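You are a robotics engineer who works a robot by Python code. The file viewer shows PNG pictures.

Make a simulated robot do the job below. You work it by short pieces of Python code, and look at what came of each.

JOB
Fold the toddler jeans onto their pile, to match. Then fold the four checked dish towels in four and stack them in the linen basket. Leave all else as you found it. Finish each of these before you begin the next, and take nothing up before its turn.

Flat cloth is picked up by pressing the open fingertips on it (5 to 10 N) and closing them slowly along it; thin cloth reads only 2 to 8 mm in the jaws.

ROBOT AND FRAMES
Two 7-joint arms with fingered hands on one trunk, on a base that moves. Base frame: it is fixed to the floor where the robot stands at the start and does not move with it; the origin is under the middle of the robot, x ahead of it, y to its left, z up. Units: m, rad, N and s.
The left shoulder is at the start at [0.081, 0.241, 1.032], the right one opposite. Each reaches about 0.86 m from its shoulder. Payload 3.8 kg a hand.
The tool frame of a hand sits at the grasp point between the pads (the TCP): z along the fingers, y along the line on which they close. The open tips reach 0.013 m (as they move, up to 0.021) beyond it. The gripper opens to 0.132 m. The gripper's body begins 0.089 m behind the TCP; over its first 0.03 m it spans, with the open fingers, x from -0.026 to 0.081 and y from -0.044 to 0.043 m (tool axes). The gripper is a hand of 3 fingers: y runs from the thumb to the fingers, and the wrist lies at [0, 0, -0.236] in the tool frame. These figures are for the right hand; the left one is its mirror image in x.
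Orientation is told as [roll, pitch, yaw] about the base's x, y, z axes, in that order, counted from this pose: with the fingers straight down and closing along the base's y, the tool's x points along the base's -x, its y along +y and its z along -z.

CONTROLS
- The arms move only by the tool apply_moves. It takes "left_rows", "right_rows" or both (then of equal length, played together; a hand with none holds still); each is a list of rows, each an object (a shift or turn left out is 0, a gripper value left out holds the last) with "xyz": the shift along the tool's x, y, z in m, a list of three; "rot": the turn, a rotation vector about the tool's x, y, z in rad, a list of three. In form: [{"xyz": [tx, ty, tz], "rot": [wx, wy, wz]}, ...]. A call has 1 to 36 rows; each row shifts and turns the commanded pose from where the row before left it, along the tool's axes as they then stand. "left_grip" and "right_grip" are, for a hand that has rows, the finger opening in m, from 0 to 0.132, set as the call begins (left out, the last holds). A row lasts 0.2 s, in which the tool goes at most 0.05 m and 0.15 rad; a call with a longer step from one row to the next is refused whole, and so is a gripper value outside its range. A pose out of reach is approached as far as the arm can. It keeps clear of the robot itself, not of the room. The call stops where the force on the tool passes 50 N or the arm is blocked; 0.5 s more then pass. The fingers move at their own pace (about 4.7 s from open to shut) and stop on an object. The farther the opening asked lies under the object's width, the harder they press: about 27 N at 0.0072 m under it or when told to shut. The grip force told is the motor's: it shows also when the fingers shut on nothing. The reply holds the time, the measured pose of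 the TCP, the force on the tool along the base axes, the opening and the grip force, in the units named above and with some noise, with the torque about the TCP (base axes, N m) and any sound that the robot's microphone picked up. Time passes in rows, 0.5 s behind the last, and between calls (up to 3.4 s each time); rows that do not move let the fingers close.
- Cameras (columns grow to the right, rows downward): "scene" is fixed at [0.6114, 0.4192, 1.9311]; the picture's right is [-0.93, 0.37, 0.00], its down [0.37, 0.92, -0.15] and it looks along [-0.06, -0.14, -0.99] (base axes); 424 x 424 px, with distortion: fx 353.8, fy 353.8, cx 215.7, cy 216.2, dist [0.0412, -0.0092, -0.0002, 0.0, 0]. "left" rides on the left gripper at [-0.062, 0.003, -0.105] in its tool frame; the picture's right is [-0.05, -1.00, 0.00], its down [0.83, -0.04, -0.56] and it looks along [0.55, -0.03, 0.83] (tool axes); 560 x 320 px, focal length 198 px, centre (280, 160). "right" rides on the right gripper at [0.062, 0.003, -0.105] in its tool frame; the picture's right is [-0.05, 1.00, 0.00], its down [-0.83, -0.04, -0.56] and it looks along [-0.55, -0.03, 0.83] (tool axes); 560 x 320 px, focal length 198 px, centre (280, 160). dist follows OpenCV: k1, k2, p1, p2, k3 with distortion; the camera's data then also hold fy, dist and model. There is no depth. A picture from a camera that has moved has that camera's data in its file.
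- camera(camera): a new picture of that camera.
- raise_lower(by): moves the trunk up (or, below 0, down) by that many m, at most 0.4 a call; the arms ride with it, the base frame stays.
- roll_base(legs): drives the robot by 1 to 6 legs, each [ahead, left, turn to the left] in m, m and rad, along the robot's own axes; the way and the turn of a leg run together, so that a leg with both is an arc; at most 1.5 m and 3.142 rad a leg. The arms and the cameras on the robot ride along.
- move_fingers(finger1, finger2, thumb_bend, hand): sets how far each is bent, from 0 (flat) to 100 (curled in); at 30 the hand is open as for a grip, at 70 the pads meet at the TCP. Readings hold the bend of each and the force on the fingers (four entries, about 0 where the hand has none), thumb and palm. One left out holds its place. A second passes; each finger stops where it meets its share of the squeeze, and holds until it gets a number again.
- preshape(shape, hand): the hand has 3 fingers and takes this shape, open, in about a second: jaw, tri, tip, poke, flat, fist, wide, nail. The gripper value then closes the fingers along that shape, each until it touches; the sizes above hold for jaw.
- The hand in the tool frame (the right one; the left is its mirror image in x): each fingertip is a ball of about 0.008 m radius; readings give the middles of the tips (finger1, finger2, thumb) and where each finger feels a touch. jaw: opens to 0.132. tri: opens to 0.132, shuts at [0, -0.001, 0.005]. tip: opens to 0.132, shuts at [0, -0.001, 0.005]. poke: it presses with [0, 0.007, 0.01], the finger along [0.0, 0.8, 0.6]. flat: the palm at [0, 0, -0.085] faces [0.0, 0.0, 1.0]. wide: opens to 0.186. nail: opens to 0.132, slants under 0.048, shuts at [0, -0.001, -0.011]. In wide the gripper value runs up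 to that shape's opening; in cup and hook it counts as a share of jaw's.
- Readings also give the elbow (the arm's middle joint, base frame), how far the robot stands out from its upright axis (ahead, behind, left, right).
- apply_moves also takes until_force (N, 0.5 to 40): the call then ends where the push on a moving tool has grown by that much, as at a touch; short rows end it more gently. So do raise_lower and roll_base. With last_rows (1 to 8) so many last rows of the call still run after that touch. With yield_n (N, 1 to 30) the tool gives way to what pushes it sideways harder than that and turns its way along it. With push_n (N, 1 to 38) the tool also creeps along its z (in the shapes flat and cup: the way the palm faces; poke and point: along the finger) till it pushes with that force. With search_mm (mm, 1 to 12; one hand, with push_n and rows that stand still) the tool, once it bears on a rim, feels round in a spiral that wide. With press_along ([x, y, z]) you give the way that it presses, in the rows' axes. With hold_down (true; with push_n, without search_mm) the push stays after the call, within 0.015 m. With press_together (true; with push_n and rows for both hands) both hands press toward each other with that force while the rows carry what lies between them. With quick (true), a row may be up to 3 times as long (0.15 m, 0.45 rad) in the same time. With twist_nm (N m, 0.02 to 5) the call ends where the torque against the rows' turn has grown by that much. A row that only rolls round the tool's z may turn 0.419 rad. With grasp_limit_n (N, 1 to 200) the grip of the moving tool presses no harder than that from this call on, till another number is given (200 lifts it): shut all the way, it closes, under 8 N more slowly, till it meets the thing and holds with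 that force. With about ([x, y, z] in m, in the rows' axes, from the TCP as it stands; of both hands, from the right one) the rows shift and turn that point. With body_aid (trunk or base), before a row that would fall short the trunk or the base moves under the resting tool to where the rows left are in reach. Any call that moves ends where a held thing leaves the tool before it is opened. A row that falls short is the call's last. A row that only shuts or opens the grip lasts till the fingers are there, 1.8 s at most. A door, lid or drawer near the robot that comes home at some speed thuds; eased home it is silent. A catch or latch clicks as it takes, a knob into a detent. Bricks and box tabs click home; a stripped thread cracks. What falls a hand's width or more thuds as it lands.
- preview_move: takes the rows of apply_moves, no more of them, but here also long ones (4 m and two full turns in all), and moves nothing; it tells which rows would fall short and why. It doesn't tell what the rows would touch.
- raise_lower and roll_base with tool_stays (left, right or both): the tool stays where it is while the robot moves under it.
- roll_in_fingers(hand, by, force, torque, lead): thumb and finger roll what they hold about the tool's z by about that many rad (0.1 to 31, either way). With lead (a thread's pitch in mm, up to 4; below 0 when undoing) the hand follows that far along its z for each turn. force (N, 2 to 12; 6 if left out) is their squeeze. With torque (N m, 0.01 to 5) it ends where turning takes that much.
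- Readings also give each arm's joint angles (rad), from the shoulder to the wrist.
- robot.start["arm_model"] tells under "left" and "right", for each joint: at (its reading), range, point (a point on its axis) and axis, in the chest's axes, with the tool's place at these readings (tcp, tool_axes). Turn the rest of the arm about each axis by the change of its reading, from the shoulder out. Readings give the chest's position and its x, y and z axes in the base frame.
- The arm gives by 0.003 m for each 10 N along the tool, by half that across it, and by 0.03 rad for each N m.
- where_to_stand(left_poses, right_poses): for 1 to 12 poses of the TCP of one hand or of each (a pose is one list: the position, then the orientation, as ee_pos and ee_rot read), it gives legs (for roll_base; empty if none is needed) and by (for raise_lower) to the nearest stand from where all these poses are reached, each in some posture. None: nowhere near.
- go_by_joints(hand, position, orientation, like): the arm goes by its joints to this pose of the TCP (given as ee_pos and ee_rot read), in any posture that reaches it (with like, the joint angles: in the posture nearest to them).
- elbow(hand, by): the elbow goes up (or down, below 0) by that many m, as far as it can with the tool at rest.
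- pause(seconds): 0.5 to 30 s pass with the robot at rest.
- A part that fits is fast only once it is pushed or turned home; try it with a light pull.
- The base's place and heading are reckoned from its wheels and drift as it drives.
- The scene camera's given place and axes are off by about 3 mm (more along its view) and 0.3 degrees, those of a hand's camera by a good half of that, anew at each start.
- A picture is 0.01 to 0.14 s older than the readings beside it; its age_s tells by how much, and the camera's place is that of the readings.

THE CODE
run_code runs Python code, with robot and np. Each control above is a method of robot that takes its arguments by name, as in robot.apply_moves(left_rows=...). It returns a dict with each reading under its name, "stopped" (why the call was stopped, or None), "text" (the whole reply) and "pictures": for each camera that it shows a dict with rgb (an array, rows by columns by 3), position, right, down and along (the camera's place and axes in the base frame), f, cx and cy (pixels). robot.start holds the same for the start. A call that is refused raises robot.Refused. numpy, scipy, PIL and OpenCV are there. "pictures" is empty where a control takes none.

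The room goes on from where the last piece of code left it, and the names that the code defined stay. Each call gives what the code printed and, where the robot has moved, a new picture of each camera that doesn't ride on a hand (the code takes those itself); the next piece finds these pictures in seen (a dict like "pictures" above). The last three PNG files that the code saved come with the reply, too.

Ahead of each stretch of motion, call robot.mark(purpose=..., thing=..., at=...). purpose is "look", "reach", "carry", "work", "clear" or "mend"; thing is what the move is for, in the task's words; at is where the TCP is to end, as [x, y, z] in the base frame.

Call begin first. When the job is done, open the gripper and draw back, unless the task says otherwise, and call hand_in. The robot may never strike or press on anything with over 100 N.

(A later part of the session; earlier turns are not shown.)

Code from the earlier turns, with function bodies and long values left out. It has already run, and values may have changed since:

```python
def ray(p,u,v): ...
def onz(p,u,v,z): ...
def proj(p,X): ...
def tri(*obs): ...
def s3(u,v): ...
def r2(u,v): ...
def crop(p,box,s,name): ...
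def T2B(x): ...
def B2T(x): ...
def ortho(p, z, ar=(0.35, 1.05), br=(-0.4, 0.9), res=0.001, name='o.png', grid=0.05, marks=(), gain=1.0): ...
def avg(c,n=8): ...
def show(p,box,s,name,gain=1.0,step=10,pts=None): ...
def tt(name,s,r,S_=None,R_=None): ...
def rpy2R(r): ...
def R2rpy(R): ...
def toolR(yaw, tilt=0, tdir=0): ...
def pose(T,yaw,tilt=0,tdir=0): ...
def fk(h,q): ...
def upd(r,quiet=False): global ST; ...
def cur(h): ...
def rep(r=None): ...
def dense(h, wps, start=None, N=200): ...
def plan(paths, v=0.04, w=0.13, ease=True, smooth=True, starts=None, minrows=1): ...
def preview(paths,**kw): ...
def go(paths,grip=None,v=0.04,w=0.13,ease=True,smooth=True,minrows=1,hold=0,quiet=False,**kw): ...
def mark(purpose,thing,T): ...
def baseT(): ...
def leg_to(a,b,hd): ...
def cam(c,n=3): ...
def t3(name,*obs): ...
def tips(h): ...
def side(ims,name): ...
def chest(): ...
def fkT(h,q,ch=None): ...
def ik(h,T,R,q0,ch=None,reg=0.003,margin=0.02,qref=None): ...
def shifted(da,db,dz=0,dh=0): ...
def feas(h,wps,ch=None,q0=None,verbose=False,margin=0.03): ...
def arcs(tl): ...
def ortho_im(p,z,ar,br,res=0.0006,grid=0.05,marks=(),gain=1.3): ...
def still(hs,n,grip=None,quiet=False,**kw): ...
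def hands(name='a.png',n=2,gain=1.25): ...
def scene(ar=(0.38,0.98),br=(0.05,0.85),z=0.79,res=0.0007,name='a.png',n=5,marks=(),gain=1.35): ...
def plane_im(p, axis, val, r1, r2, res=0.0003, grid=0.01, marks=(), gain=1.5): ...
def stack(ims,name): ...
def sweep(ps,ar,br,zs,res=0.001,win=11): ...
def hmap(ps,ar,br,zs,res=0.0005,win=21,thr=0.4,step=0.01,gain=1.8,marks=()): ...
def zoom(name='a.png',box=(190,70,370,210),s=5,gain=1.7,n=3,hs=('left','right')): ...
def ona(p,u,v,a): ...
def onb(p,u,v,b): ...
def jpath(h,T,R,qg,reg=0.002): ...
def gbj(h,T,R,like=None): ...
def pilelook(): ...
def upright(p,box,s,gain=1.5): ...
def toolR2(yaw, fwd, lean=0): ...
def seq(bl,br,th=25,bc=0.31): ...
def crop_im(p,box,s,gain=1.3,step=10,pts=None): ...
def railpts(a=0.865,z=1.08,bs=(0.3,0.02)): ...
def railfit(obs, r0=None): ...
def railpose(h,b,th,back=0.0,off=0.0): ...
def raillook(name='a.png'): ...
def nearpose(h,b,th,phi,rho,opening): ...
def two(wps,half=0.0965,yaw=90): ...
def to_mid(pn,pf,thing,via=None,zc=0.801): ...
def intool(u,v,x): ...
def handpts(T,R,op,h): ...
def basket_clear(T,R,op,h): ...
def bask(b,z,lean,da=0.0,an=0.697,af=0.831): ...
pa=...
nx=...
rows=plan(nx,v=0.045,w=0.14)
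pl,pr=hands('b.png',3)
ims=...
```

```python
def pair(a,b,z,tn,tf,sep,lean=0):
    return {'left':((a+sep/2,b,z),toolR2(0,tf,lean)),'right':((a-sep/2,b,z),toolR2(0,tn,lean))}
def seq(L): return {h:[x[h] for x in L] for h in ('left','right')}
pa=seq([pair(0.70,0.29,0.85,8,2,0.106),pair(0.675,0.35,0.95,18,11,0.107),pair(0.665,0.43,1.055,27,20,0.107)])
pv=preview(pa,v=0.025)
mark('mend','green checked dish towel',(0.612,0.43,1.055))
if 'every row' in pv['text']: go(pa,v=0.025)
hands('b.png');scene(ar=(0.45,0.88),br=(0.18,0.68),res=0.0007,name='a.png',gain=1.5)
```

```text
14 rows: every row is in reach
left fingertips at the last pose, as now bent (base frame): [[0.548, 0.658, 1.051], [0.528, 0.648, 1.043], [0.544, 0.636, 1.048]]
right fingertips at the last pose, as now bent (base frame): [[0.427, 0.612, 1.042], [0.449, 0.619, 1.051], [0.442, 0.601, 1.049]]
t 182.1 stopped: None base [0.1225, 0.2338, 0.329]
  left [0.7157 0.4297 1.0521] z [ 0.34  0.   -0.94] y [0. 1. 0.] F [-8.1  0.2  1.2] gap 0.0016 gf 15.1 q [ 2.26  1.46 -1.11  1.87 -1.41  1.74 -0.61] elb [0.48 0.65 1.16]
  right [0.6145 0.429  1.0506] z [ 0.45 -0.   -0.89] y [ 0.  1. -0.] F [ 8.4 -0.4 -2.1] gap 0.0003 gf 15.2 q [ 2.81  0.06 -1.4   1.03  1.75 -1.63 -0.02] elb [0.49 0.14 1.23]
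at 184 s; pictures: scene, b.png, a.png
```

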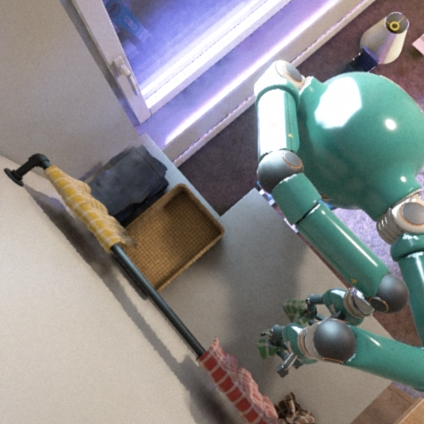

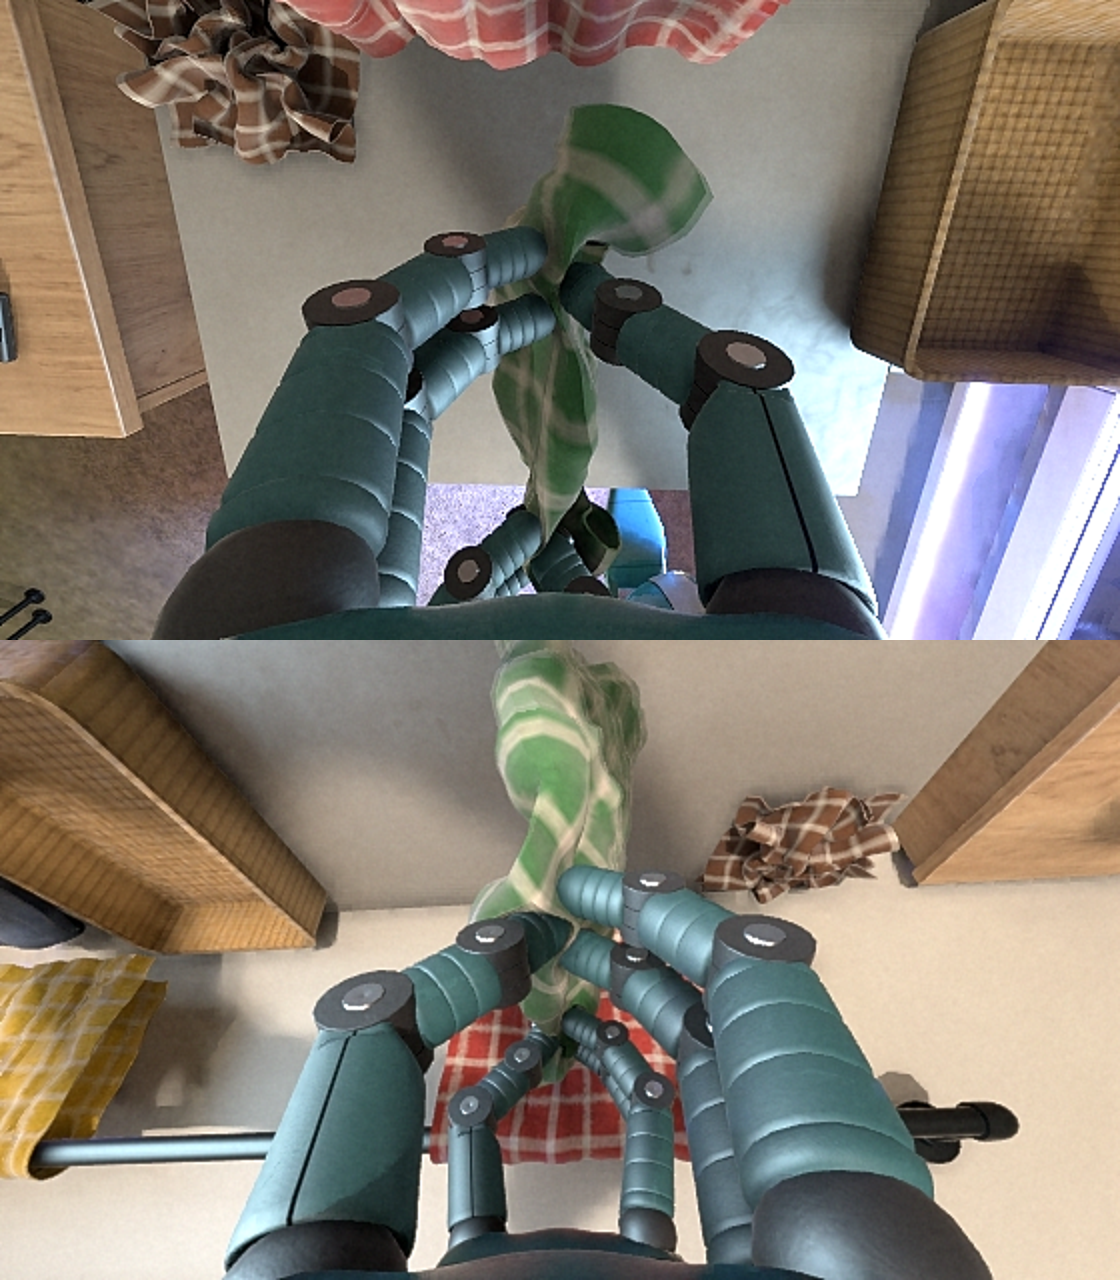

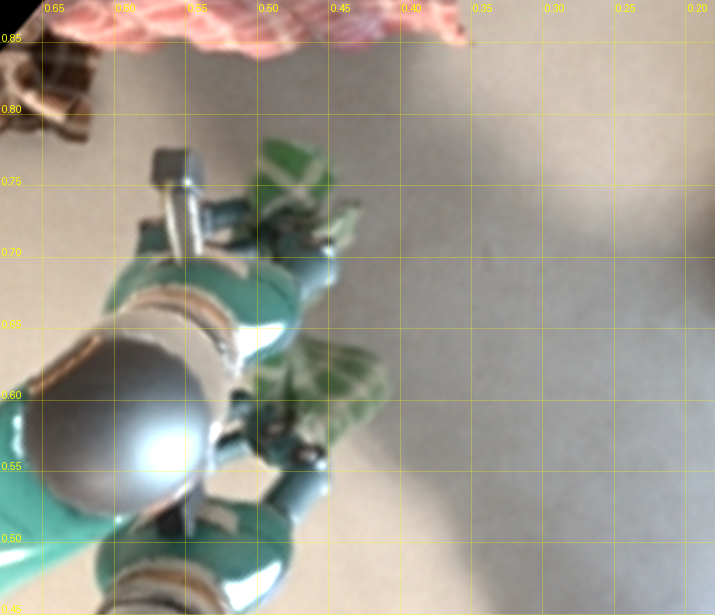

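```python
BR0=(cam('left',4),cam('right',4))
side([crop_im(BR0[0],(40,0,200,100),5,1.4),crop_im(BR0[1],(335,60,470,145),6,1.3)],'c.png')
pa=seq([pair(0.665,0.475,1.05,26,20,0.101),pair(0.665,0.465,1.02,24,18,0.101),pair(0.668,0.41,0.965,19,13,0.101),pair(0.672,0.31,0.872,10,4,0.102),pair(0.675,0.245,0.818,5,-1,0.102),pair(0.675,0.225,0.803,4,-2,0.102)])
pv=preview(pa,v=0.022)
mark('mend','green checked dish towel',(0.624,0.225,0.803))
if 'every row' in pv['text']: go(pa,v=0.022)
hands('b.png');scene(ar=(0.5,0.88),br=(0.1,0.6),res=0.0006,name='a.png',gain=1.6)
```

```text
20 rows: every row is in reach
left fingertips at the last pose, as now bent (base frame): [[0.626, 0.468, 0.798], [0.604, 0.456, 0.799], [0.621, 0.445, 0.799]]
right fingertips at the last pose, as now bent (base frame): [[0.501, 0.421, 0.799], [0.524, 0.428, 0.799], [0.516, 0.413, 0.802]]
t 189.5 stopped: None base [0.1225, 0.2338, 0.329]
  left [0.7285 0.2245 0.8033] z [-0.03 -0.   -1.  ] y [ 0.  1. -0.] F [-4.5  1.1  3.2] gap 0.001 gf 14.8 q [ 2.01  0.78 -1.35  1.53 -1.51  1.53 -0.38] elb [0.6  0.49 1.05]
  right [0.6228 0.2269 0.8047] z [ 0.07  0.   -1.  ] y [-0.01  1.    0.  ] F [4.8 0.  0.5] gap 0.0003 gf 14.8 q [ 2.25  0.62 -1.58  1.83  1.65 -1.32  0.11] elb [ 0.6  -0.06  1.11]
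at 189 s; pictures: scene, c.png, b.png, a.png
```

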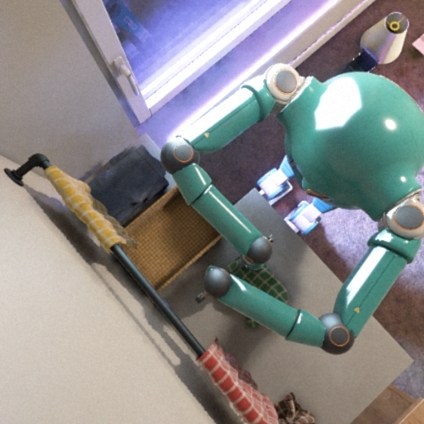

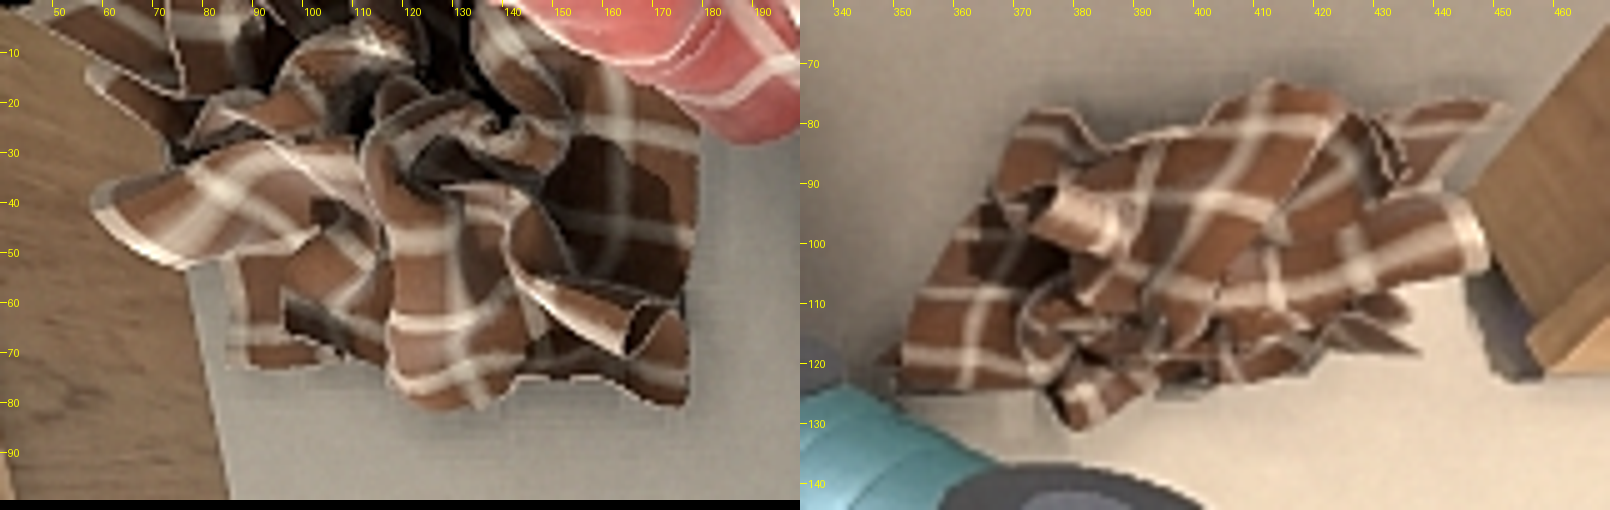

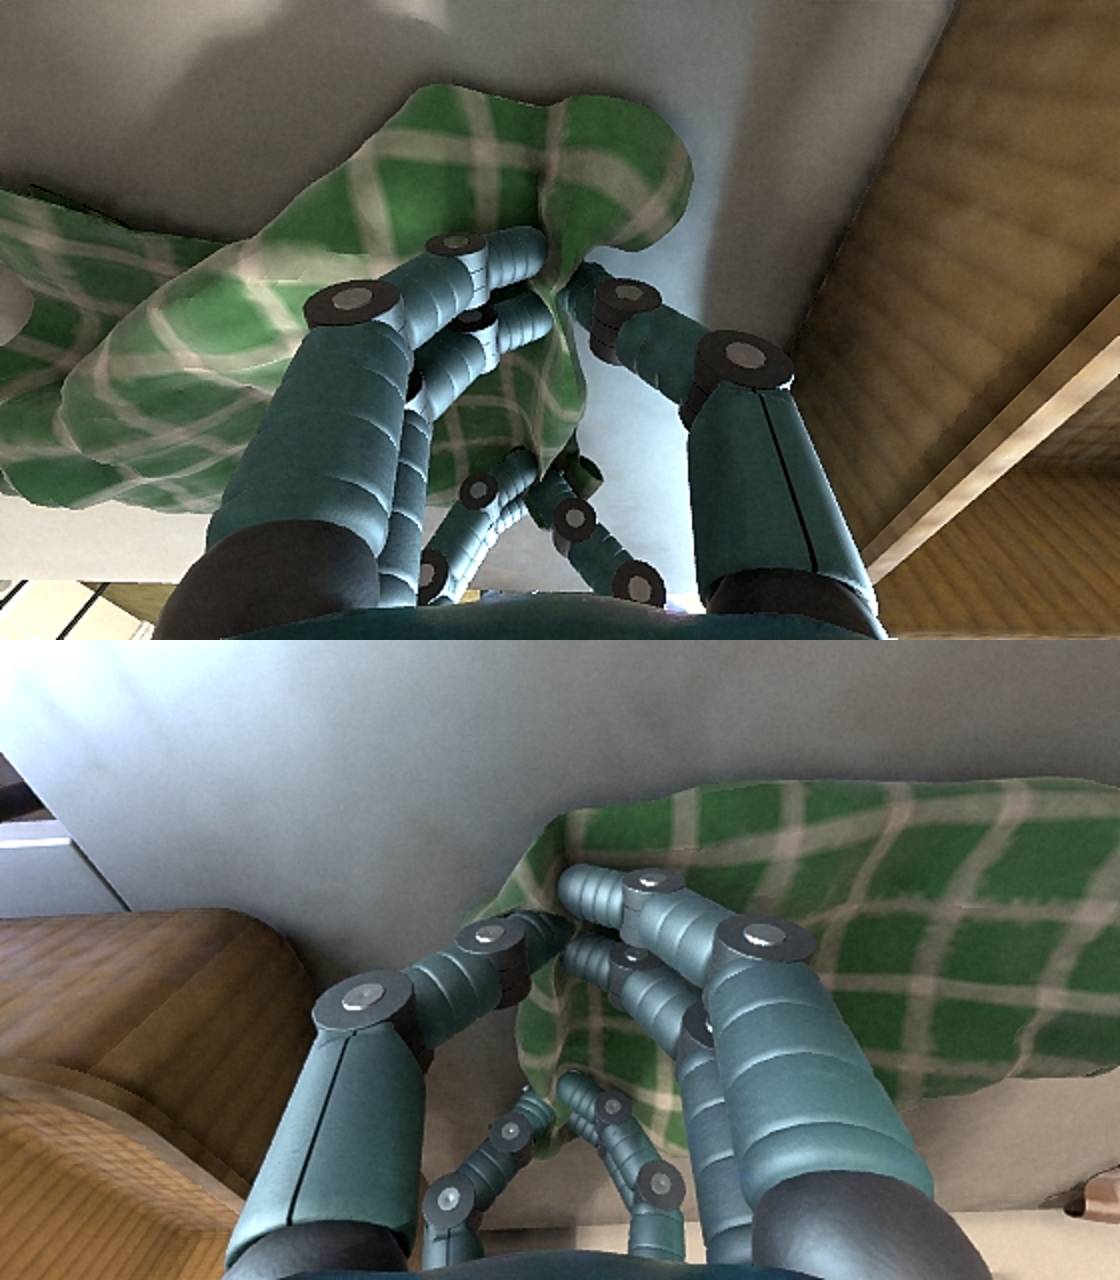

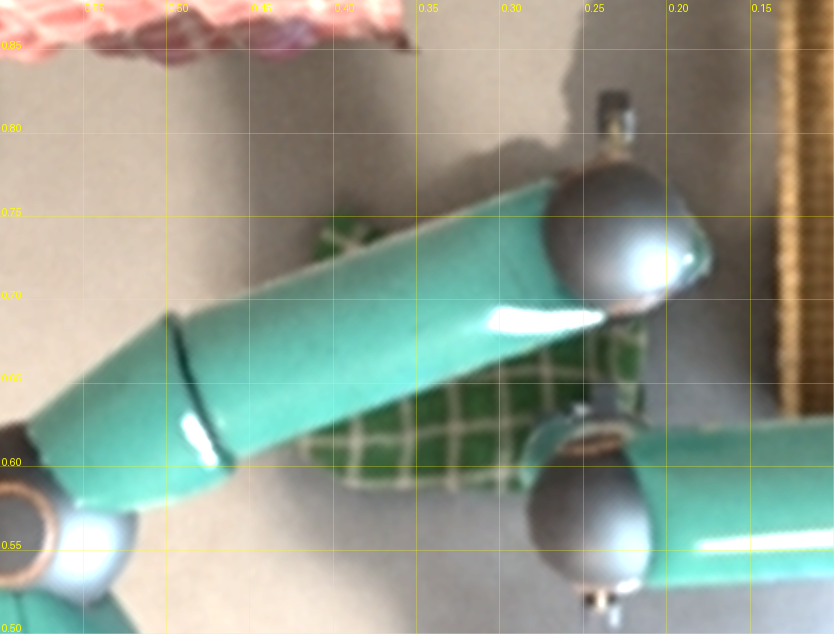

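```python
pl,pr=cam('left',4),cam('right',4)
ims=[ortho_im(p,0.79,(0.55,0.82),(0.17,0.52),0.0004,grid=0.02,gain=1.5) for p in (pl,pr)]
side(ims,'a.png')
stack([crop_im(pl,(0,30,370,270),4,1.5),crop_im(pr,(220,50,560,270),4,1.5)],'b.png')
```

```text
at 189 s; pictures: a.png, b.png
```

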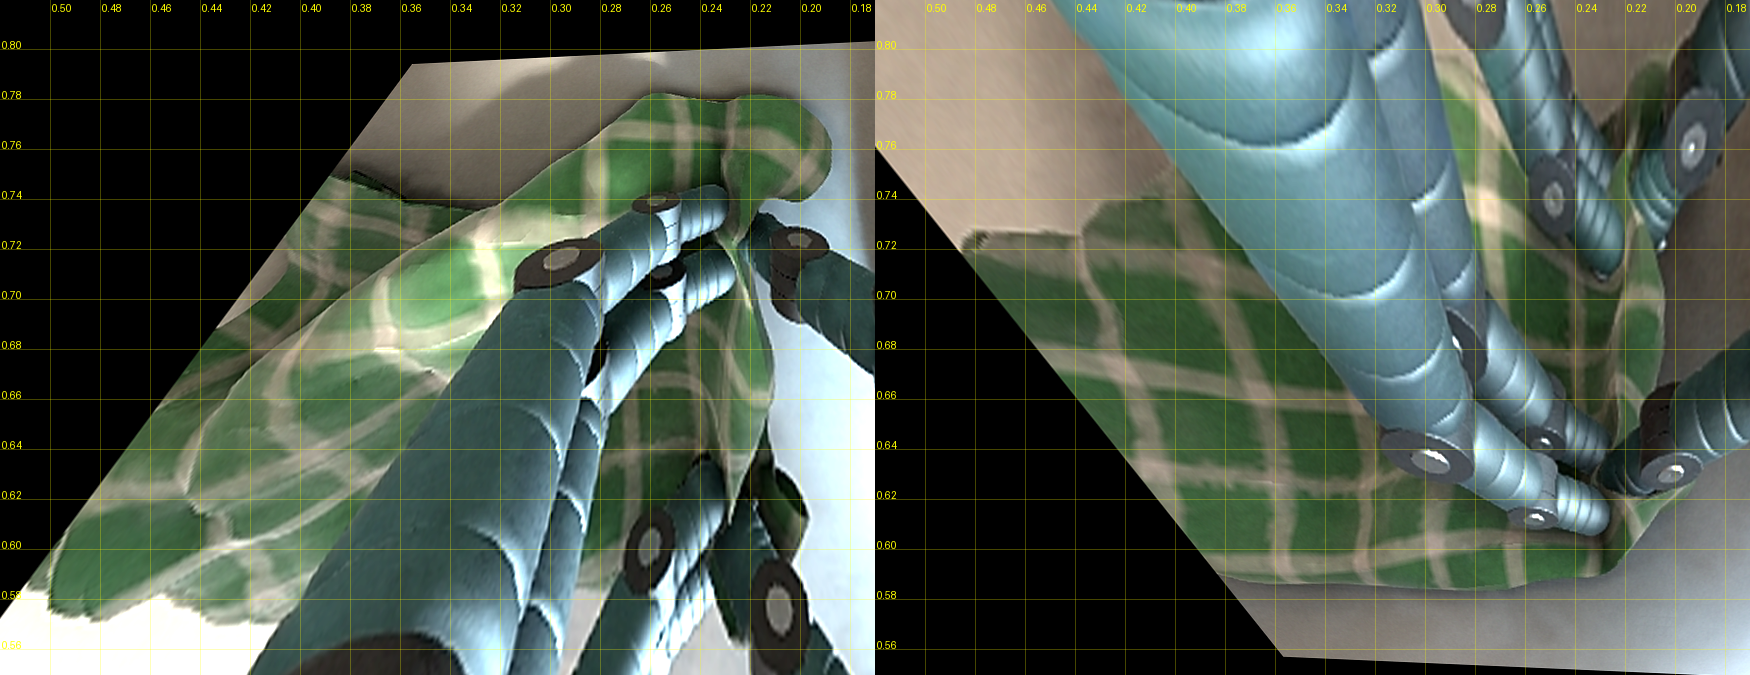

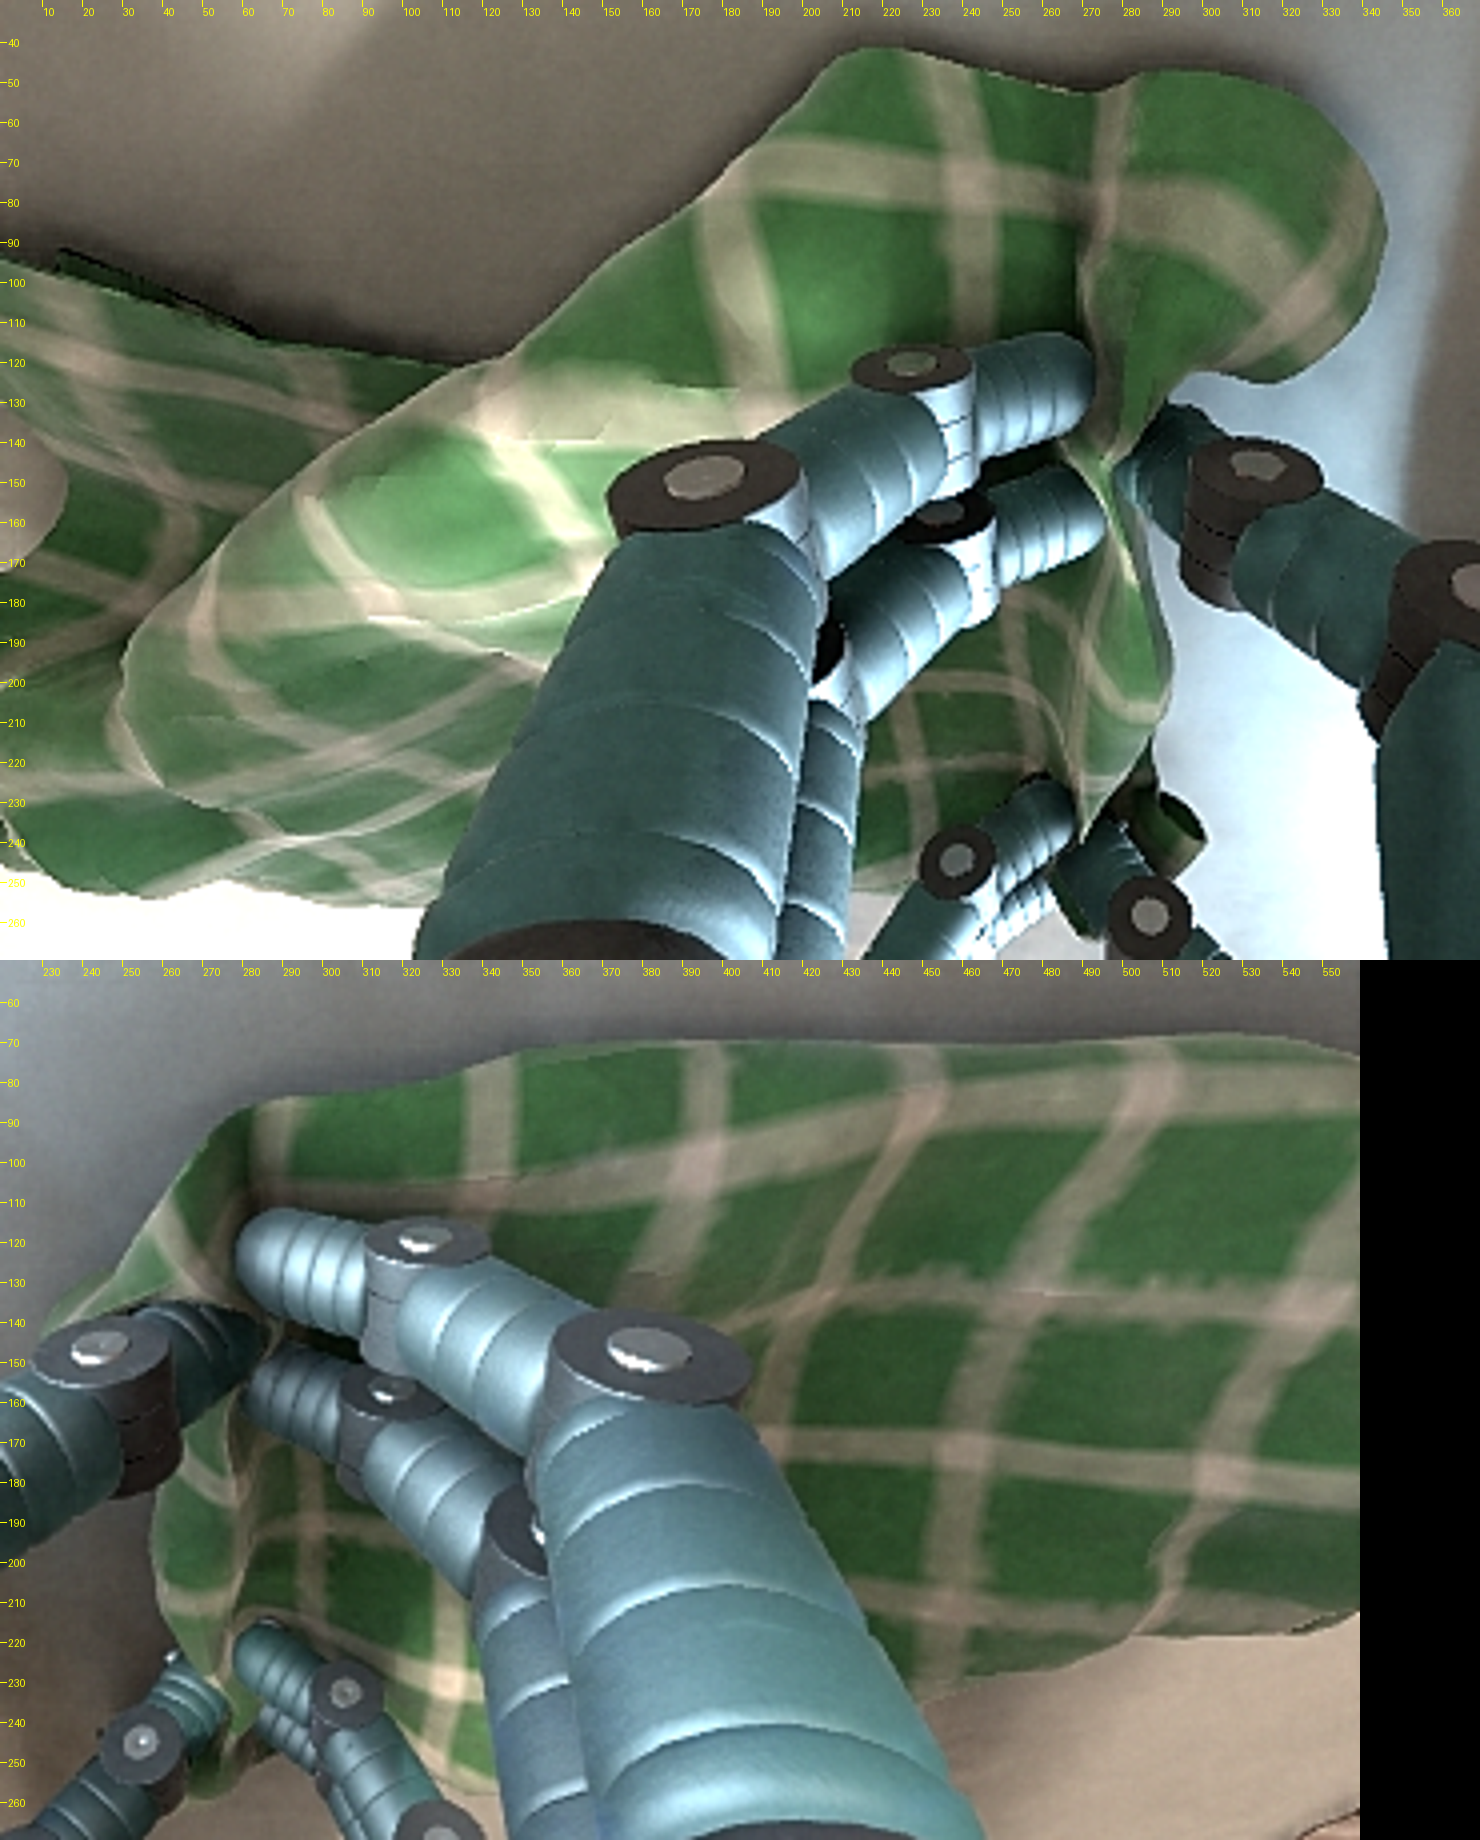

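```python
mark('mend','green checked dish towel',(0.61,0.33,0.885))
go(seq([pair(0.675,0.222,0.802,4,-2,0.10)]),v=0.001,grip={'left':0.032,'right':0.032},minrows=6,ease=False,quiet=True,grasp_limit_n=15)
go(seq([pair(0.675,0.228,0.85,4,-2,0.11),pair(0.675,0.33,0.885,4,-2,0.14)]),v=0.03)
pl,pr=hands('b.png',4)
ims=[ortho_im(p,0.79,(0.55,0.82),(0.17,0.52),0.0004,grid=0.02,gain=1.5) for p in (pl,pr)]
side(ims,'a.png')
```

```text
t 193.9 stopped: None base [0.1225, 0.2338, 0.329]
  left [0.745 0.33  0.884] z [-0.03  0.   -1.  ] y [0.01 1.   0.  ] F [0.  0.  0.1] gap 0.0334 gf 0.2 q [ 2.06  1.04 -1.26  1.57 -1.41  1.67 -0.57] elb [0.57 0.57 1.09]
  right [0.6048 0.3301 0.8844] z [ 0.07 -0.   -1.  ] y [ 0.  1. -0.] F [ 0.   0.  -0.1] gap 0.0319 gf 0.1 q [ 2.41  0.35 -1.46  1.5   1.82 -1.46  0.09] elb [0.58 0.04 1.15]
at 194 s; pictures: scene, b.png, a.png
```

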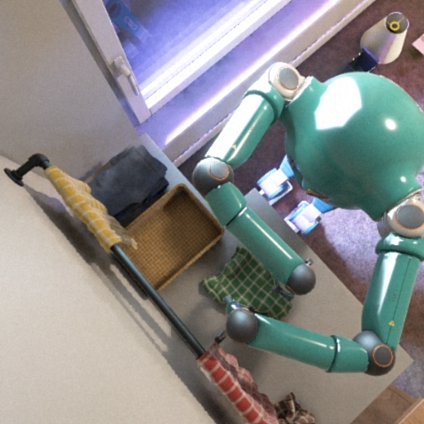

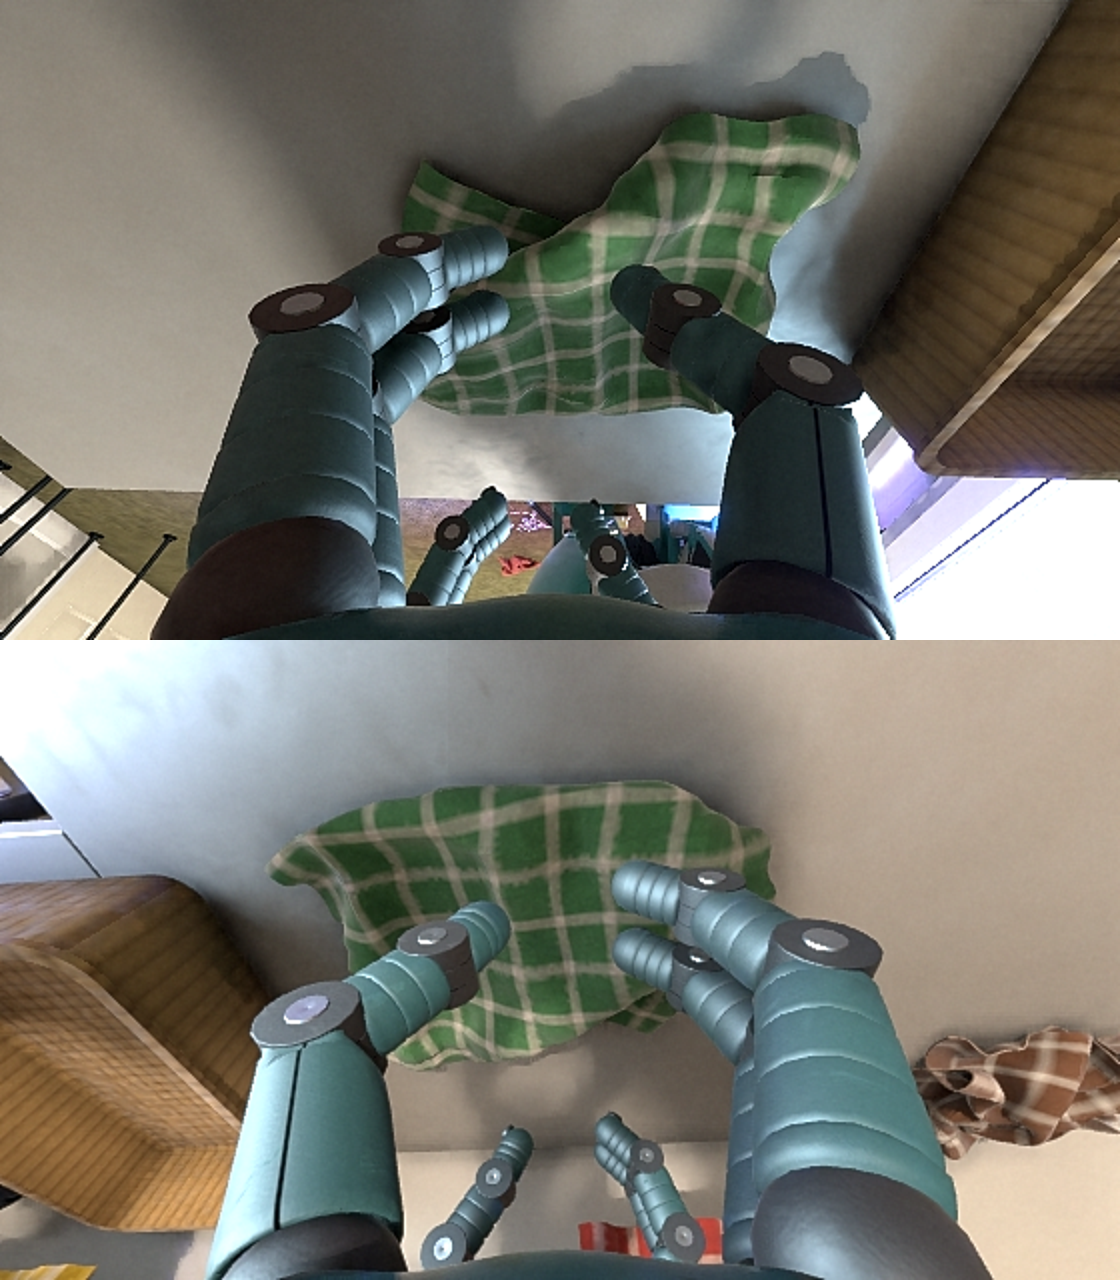

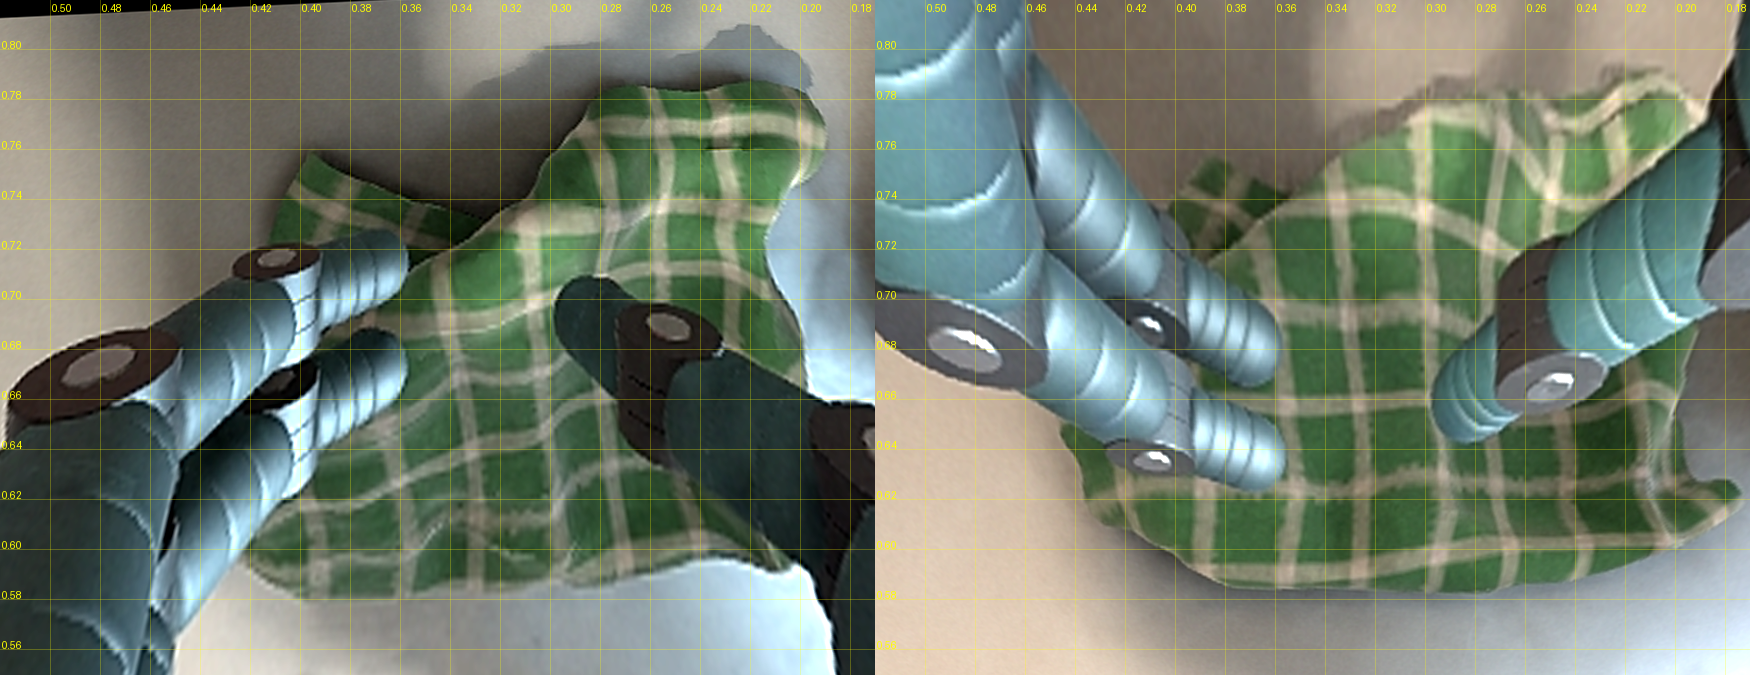

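```python
mark('mend','green checked dish towel',(0.737,0.386,0.80))
pa={'left':[((0.74,0.382,0.835),toolR(30)),((0.738,0.387,0.801),toolR(35))],'right':[((0.622,0.327,0.835),toolR2(0,2)),((0.625,0.327,0.802),toolR2(0,1))]}
go(pa,v=0.02,grip={'left':0.006,'right':0.036},quiet=True)
still(['right'],4,push_n=6,hold_down=True,quiet=True)
still(['left'],4,push_n=3)
hands('b.png')
```

```text
t 198.7 stopped: None base [0.1225, 0.2338, 0.329]
  left [0.7365 0.3863 0.798 ] z [ 0.   -0.01 -1.  ] y [-0.58  0.82 -0.01] F [0.1 0.6 4. ] gap 0.0061 gf 0.0 q [ 1.89  1.19 -1.34  1.71 -1.51  1.46 -0.  ] elb [0.54 0.61 1.06]
  right [0.625  0.3275 0.795 ] z [ 0.02  0.   -1.  ] y [-0.  1.  0.] F [ 0.8 -0.7  6. ] gap 0.0374 gf 0.0 q [ 2.25  0.3  -1.55  1.43  1.73 -1.35  0.01] elb [0.6  0.04 1.09]
at 199 s; pictures: scene, b.png
```

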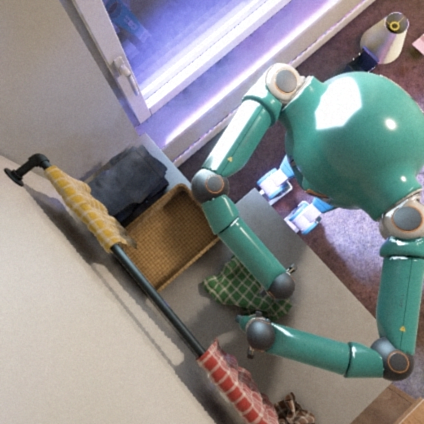

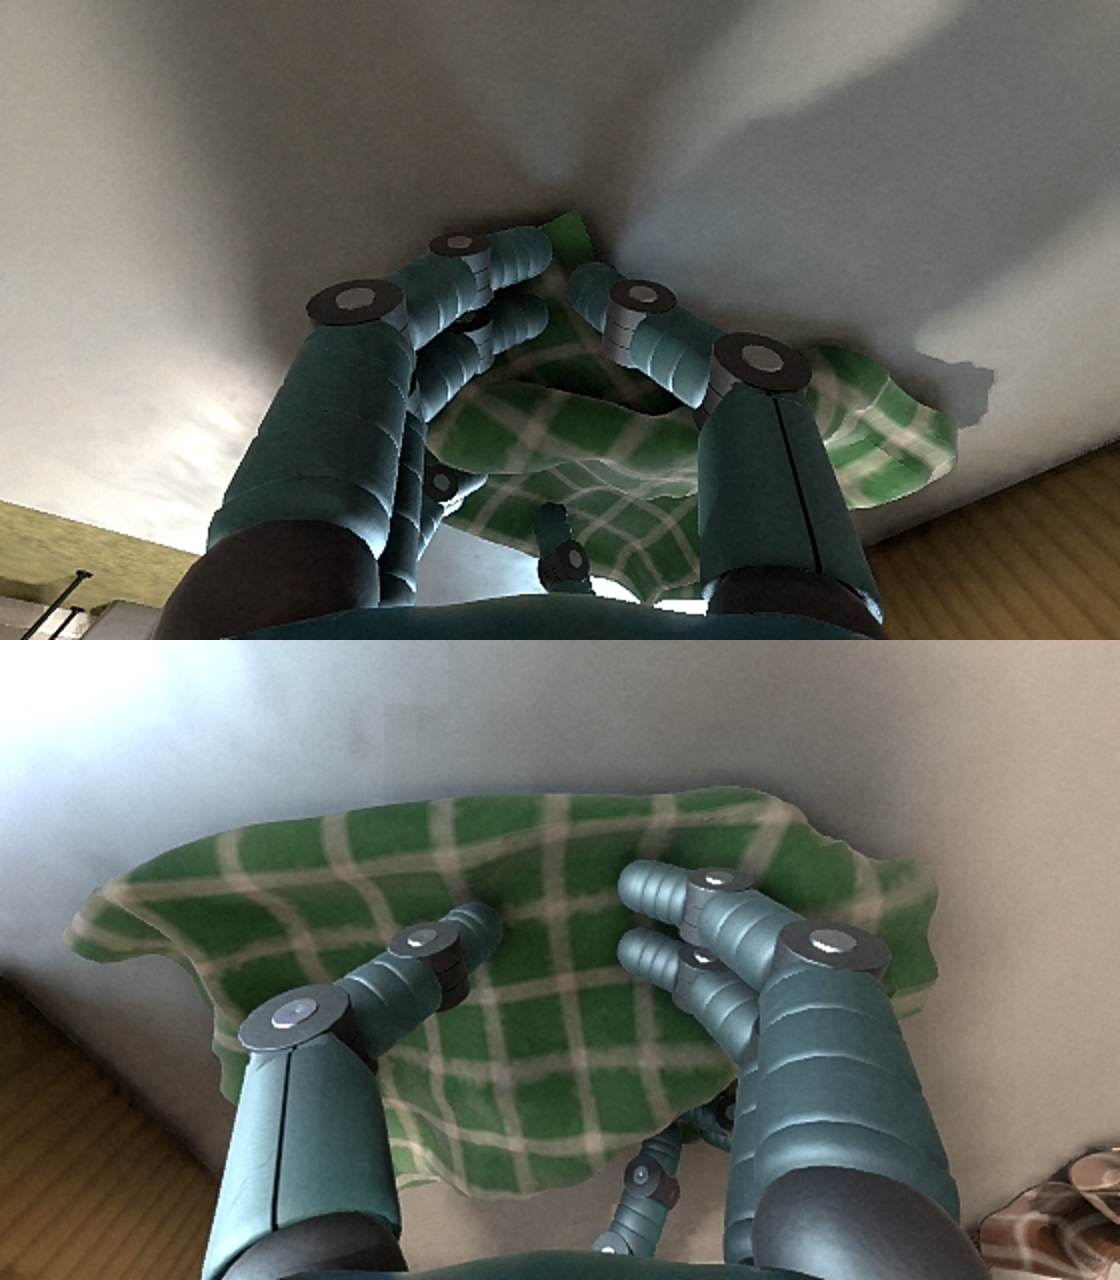

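```python
mark('mend','green checked dish towel',(0.762,0.45,0.798))
z=cur('left')[0][2]
go({'left':[((0.752,0.415,z),toolR(30)),((0.762,0.45,z),toolR(22))]},v=0.008,push_n=3)
hands('b.png');scene(ar=(0.5,0.88),br=(0.1,0.6),res=0.0006,name='a.png',gain=1.6)
```

```text
t 201.3 stopped: None base [0.1225, 0.2338, 0.329]
  left [0.7625 0.4495 0.7986] z [-0.01  0.   -1.  ] y [-0.38  0.93  0.  ] F [-0.2 -0.9  1.9] gap 0.0059 gf 0.1 q [ 1.86  1.25 -1.32  1.58 -1.5   1.47 -0.43] elb [0.53 0.63 1.06]
  right [0.625  0.3273 0.7954] z [ 0.02  0.   -1.  ] y [-0.  1.  0.] F [ 0.7 -0.4  6.5] gap 0.036 gf 0.0 q [ 2.25  0.3  -1.55  1.43  1.73 -1.36  0.01] elb [0.6  0.04 1.09]
at 201 s; pictures: scene, b.png, a.png
```

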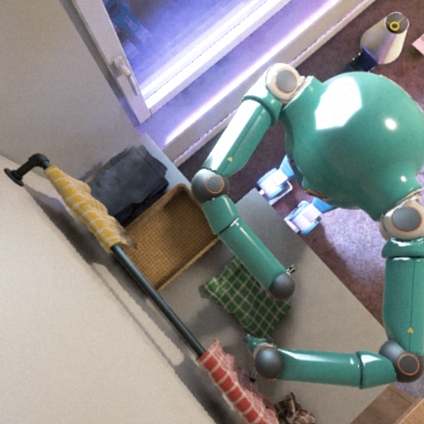

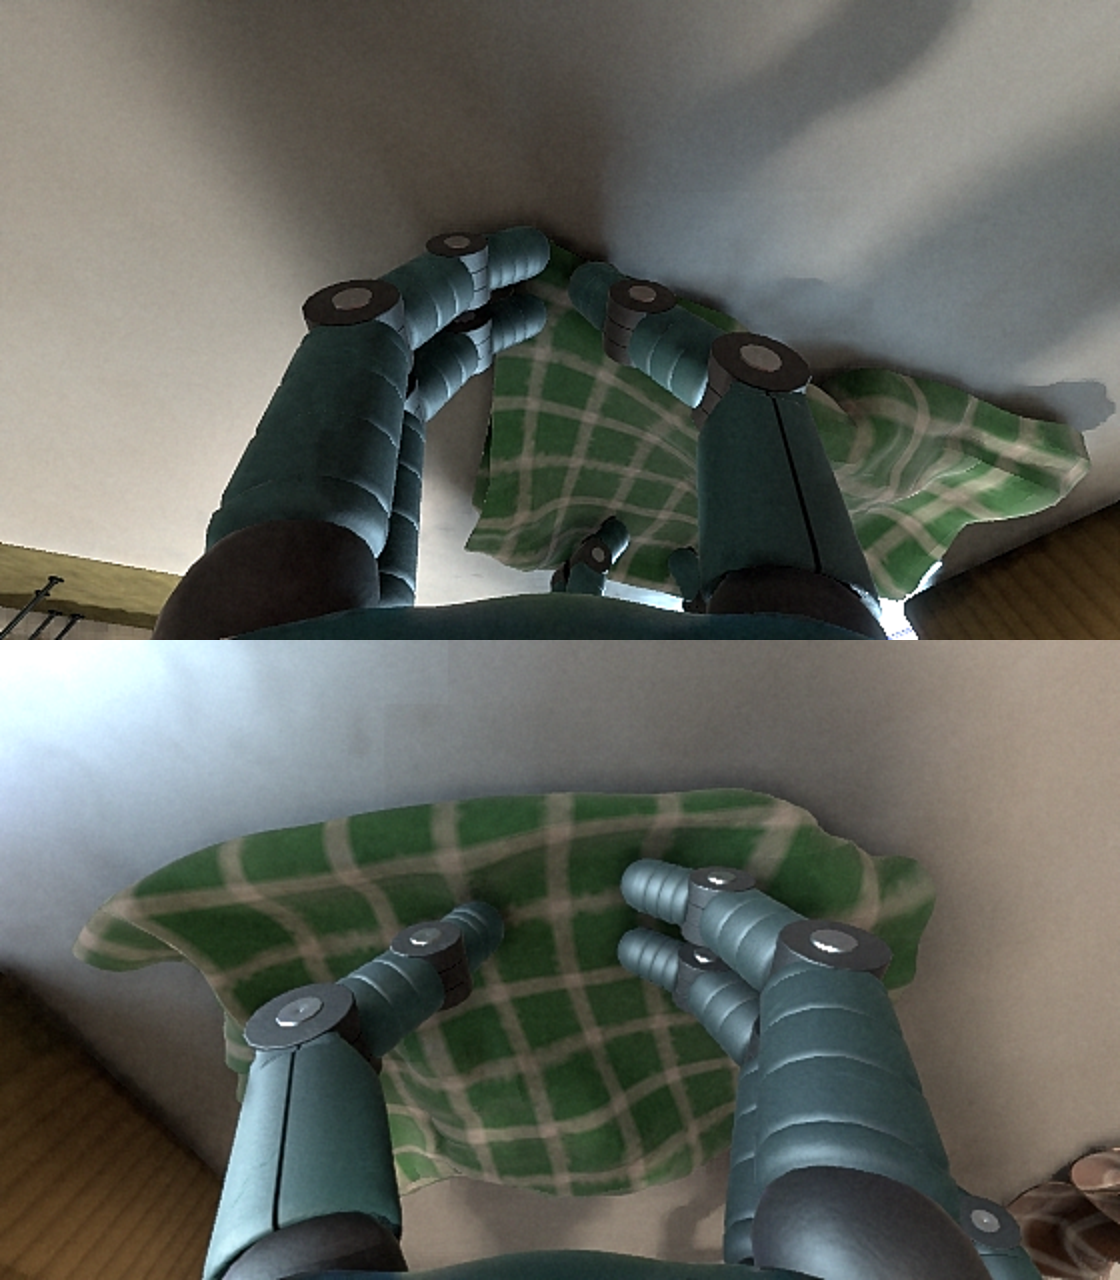

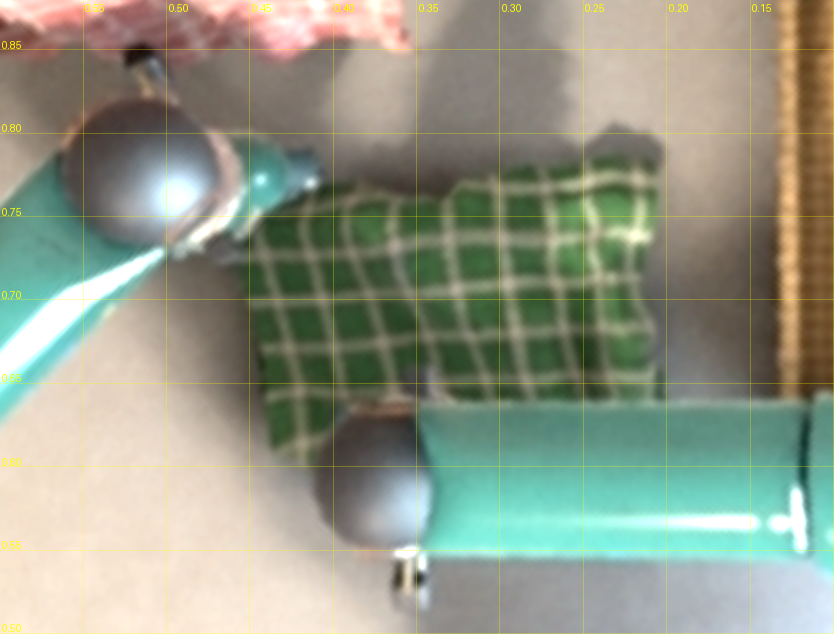

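```python
pl,pr=cam('left',4),cam('right',4)
side([crop_im(pl,(210,150,370,305),5,1.8),crop_im(pr,(340,55,490,190),5,1.6)],'b.png')
ims=[ortho_im(p,0.787,(0.55,0.82),(0.17,0.50),0.0004,grid=0.02,gain=1.5) for p in (pl,pr)]
side(ims,'a.png')
```

```text
at 201 s; pictures: b.png, a.png
```

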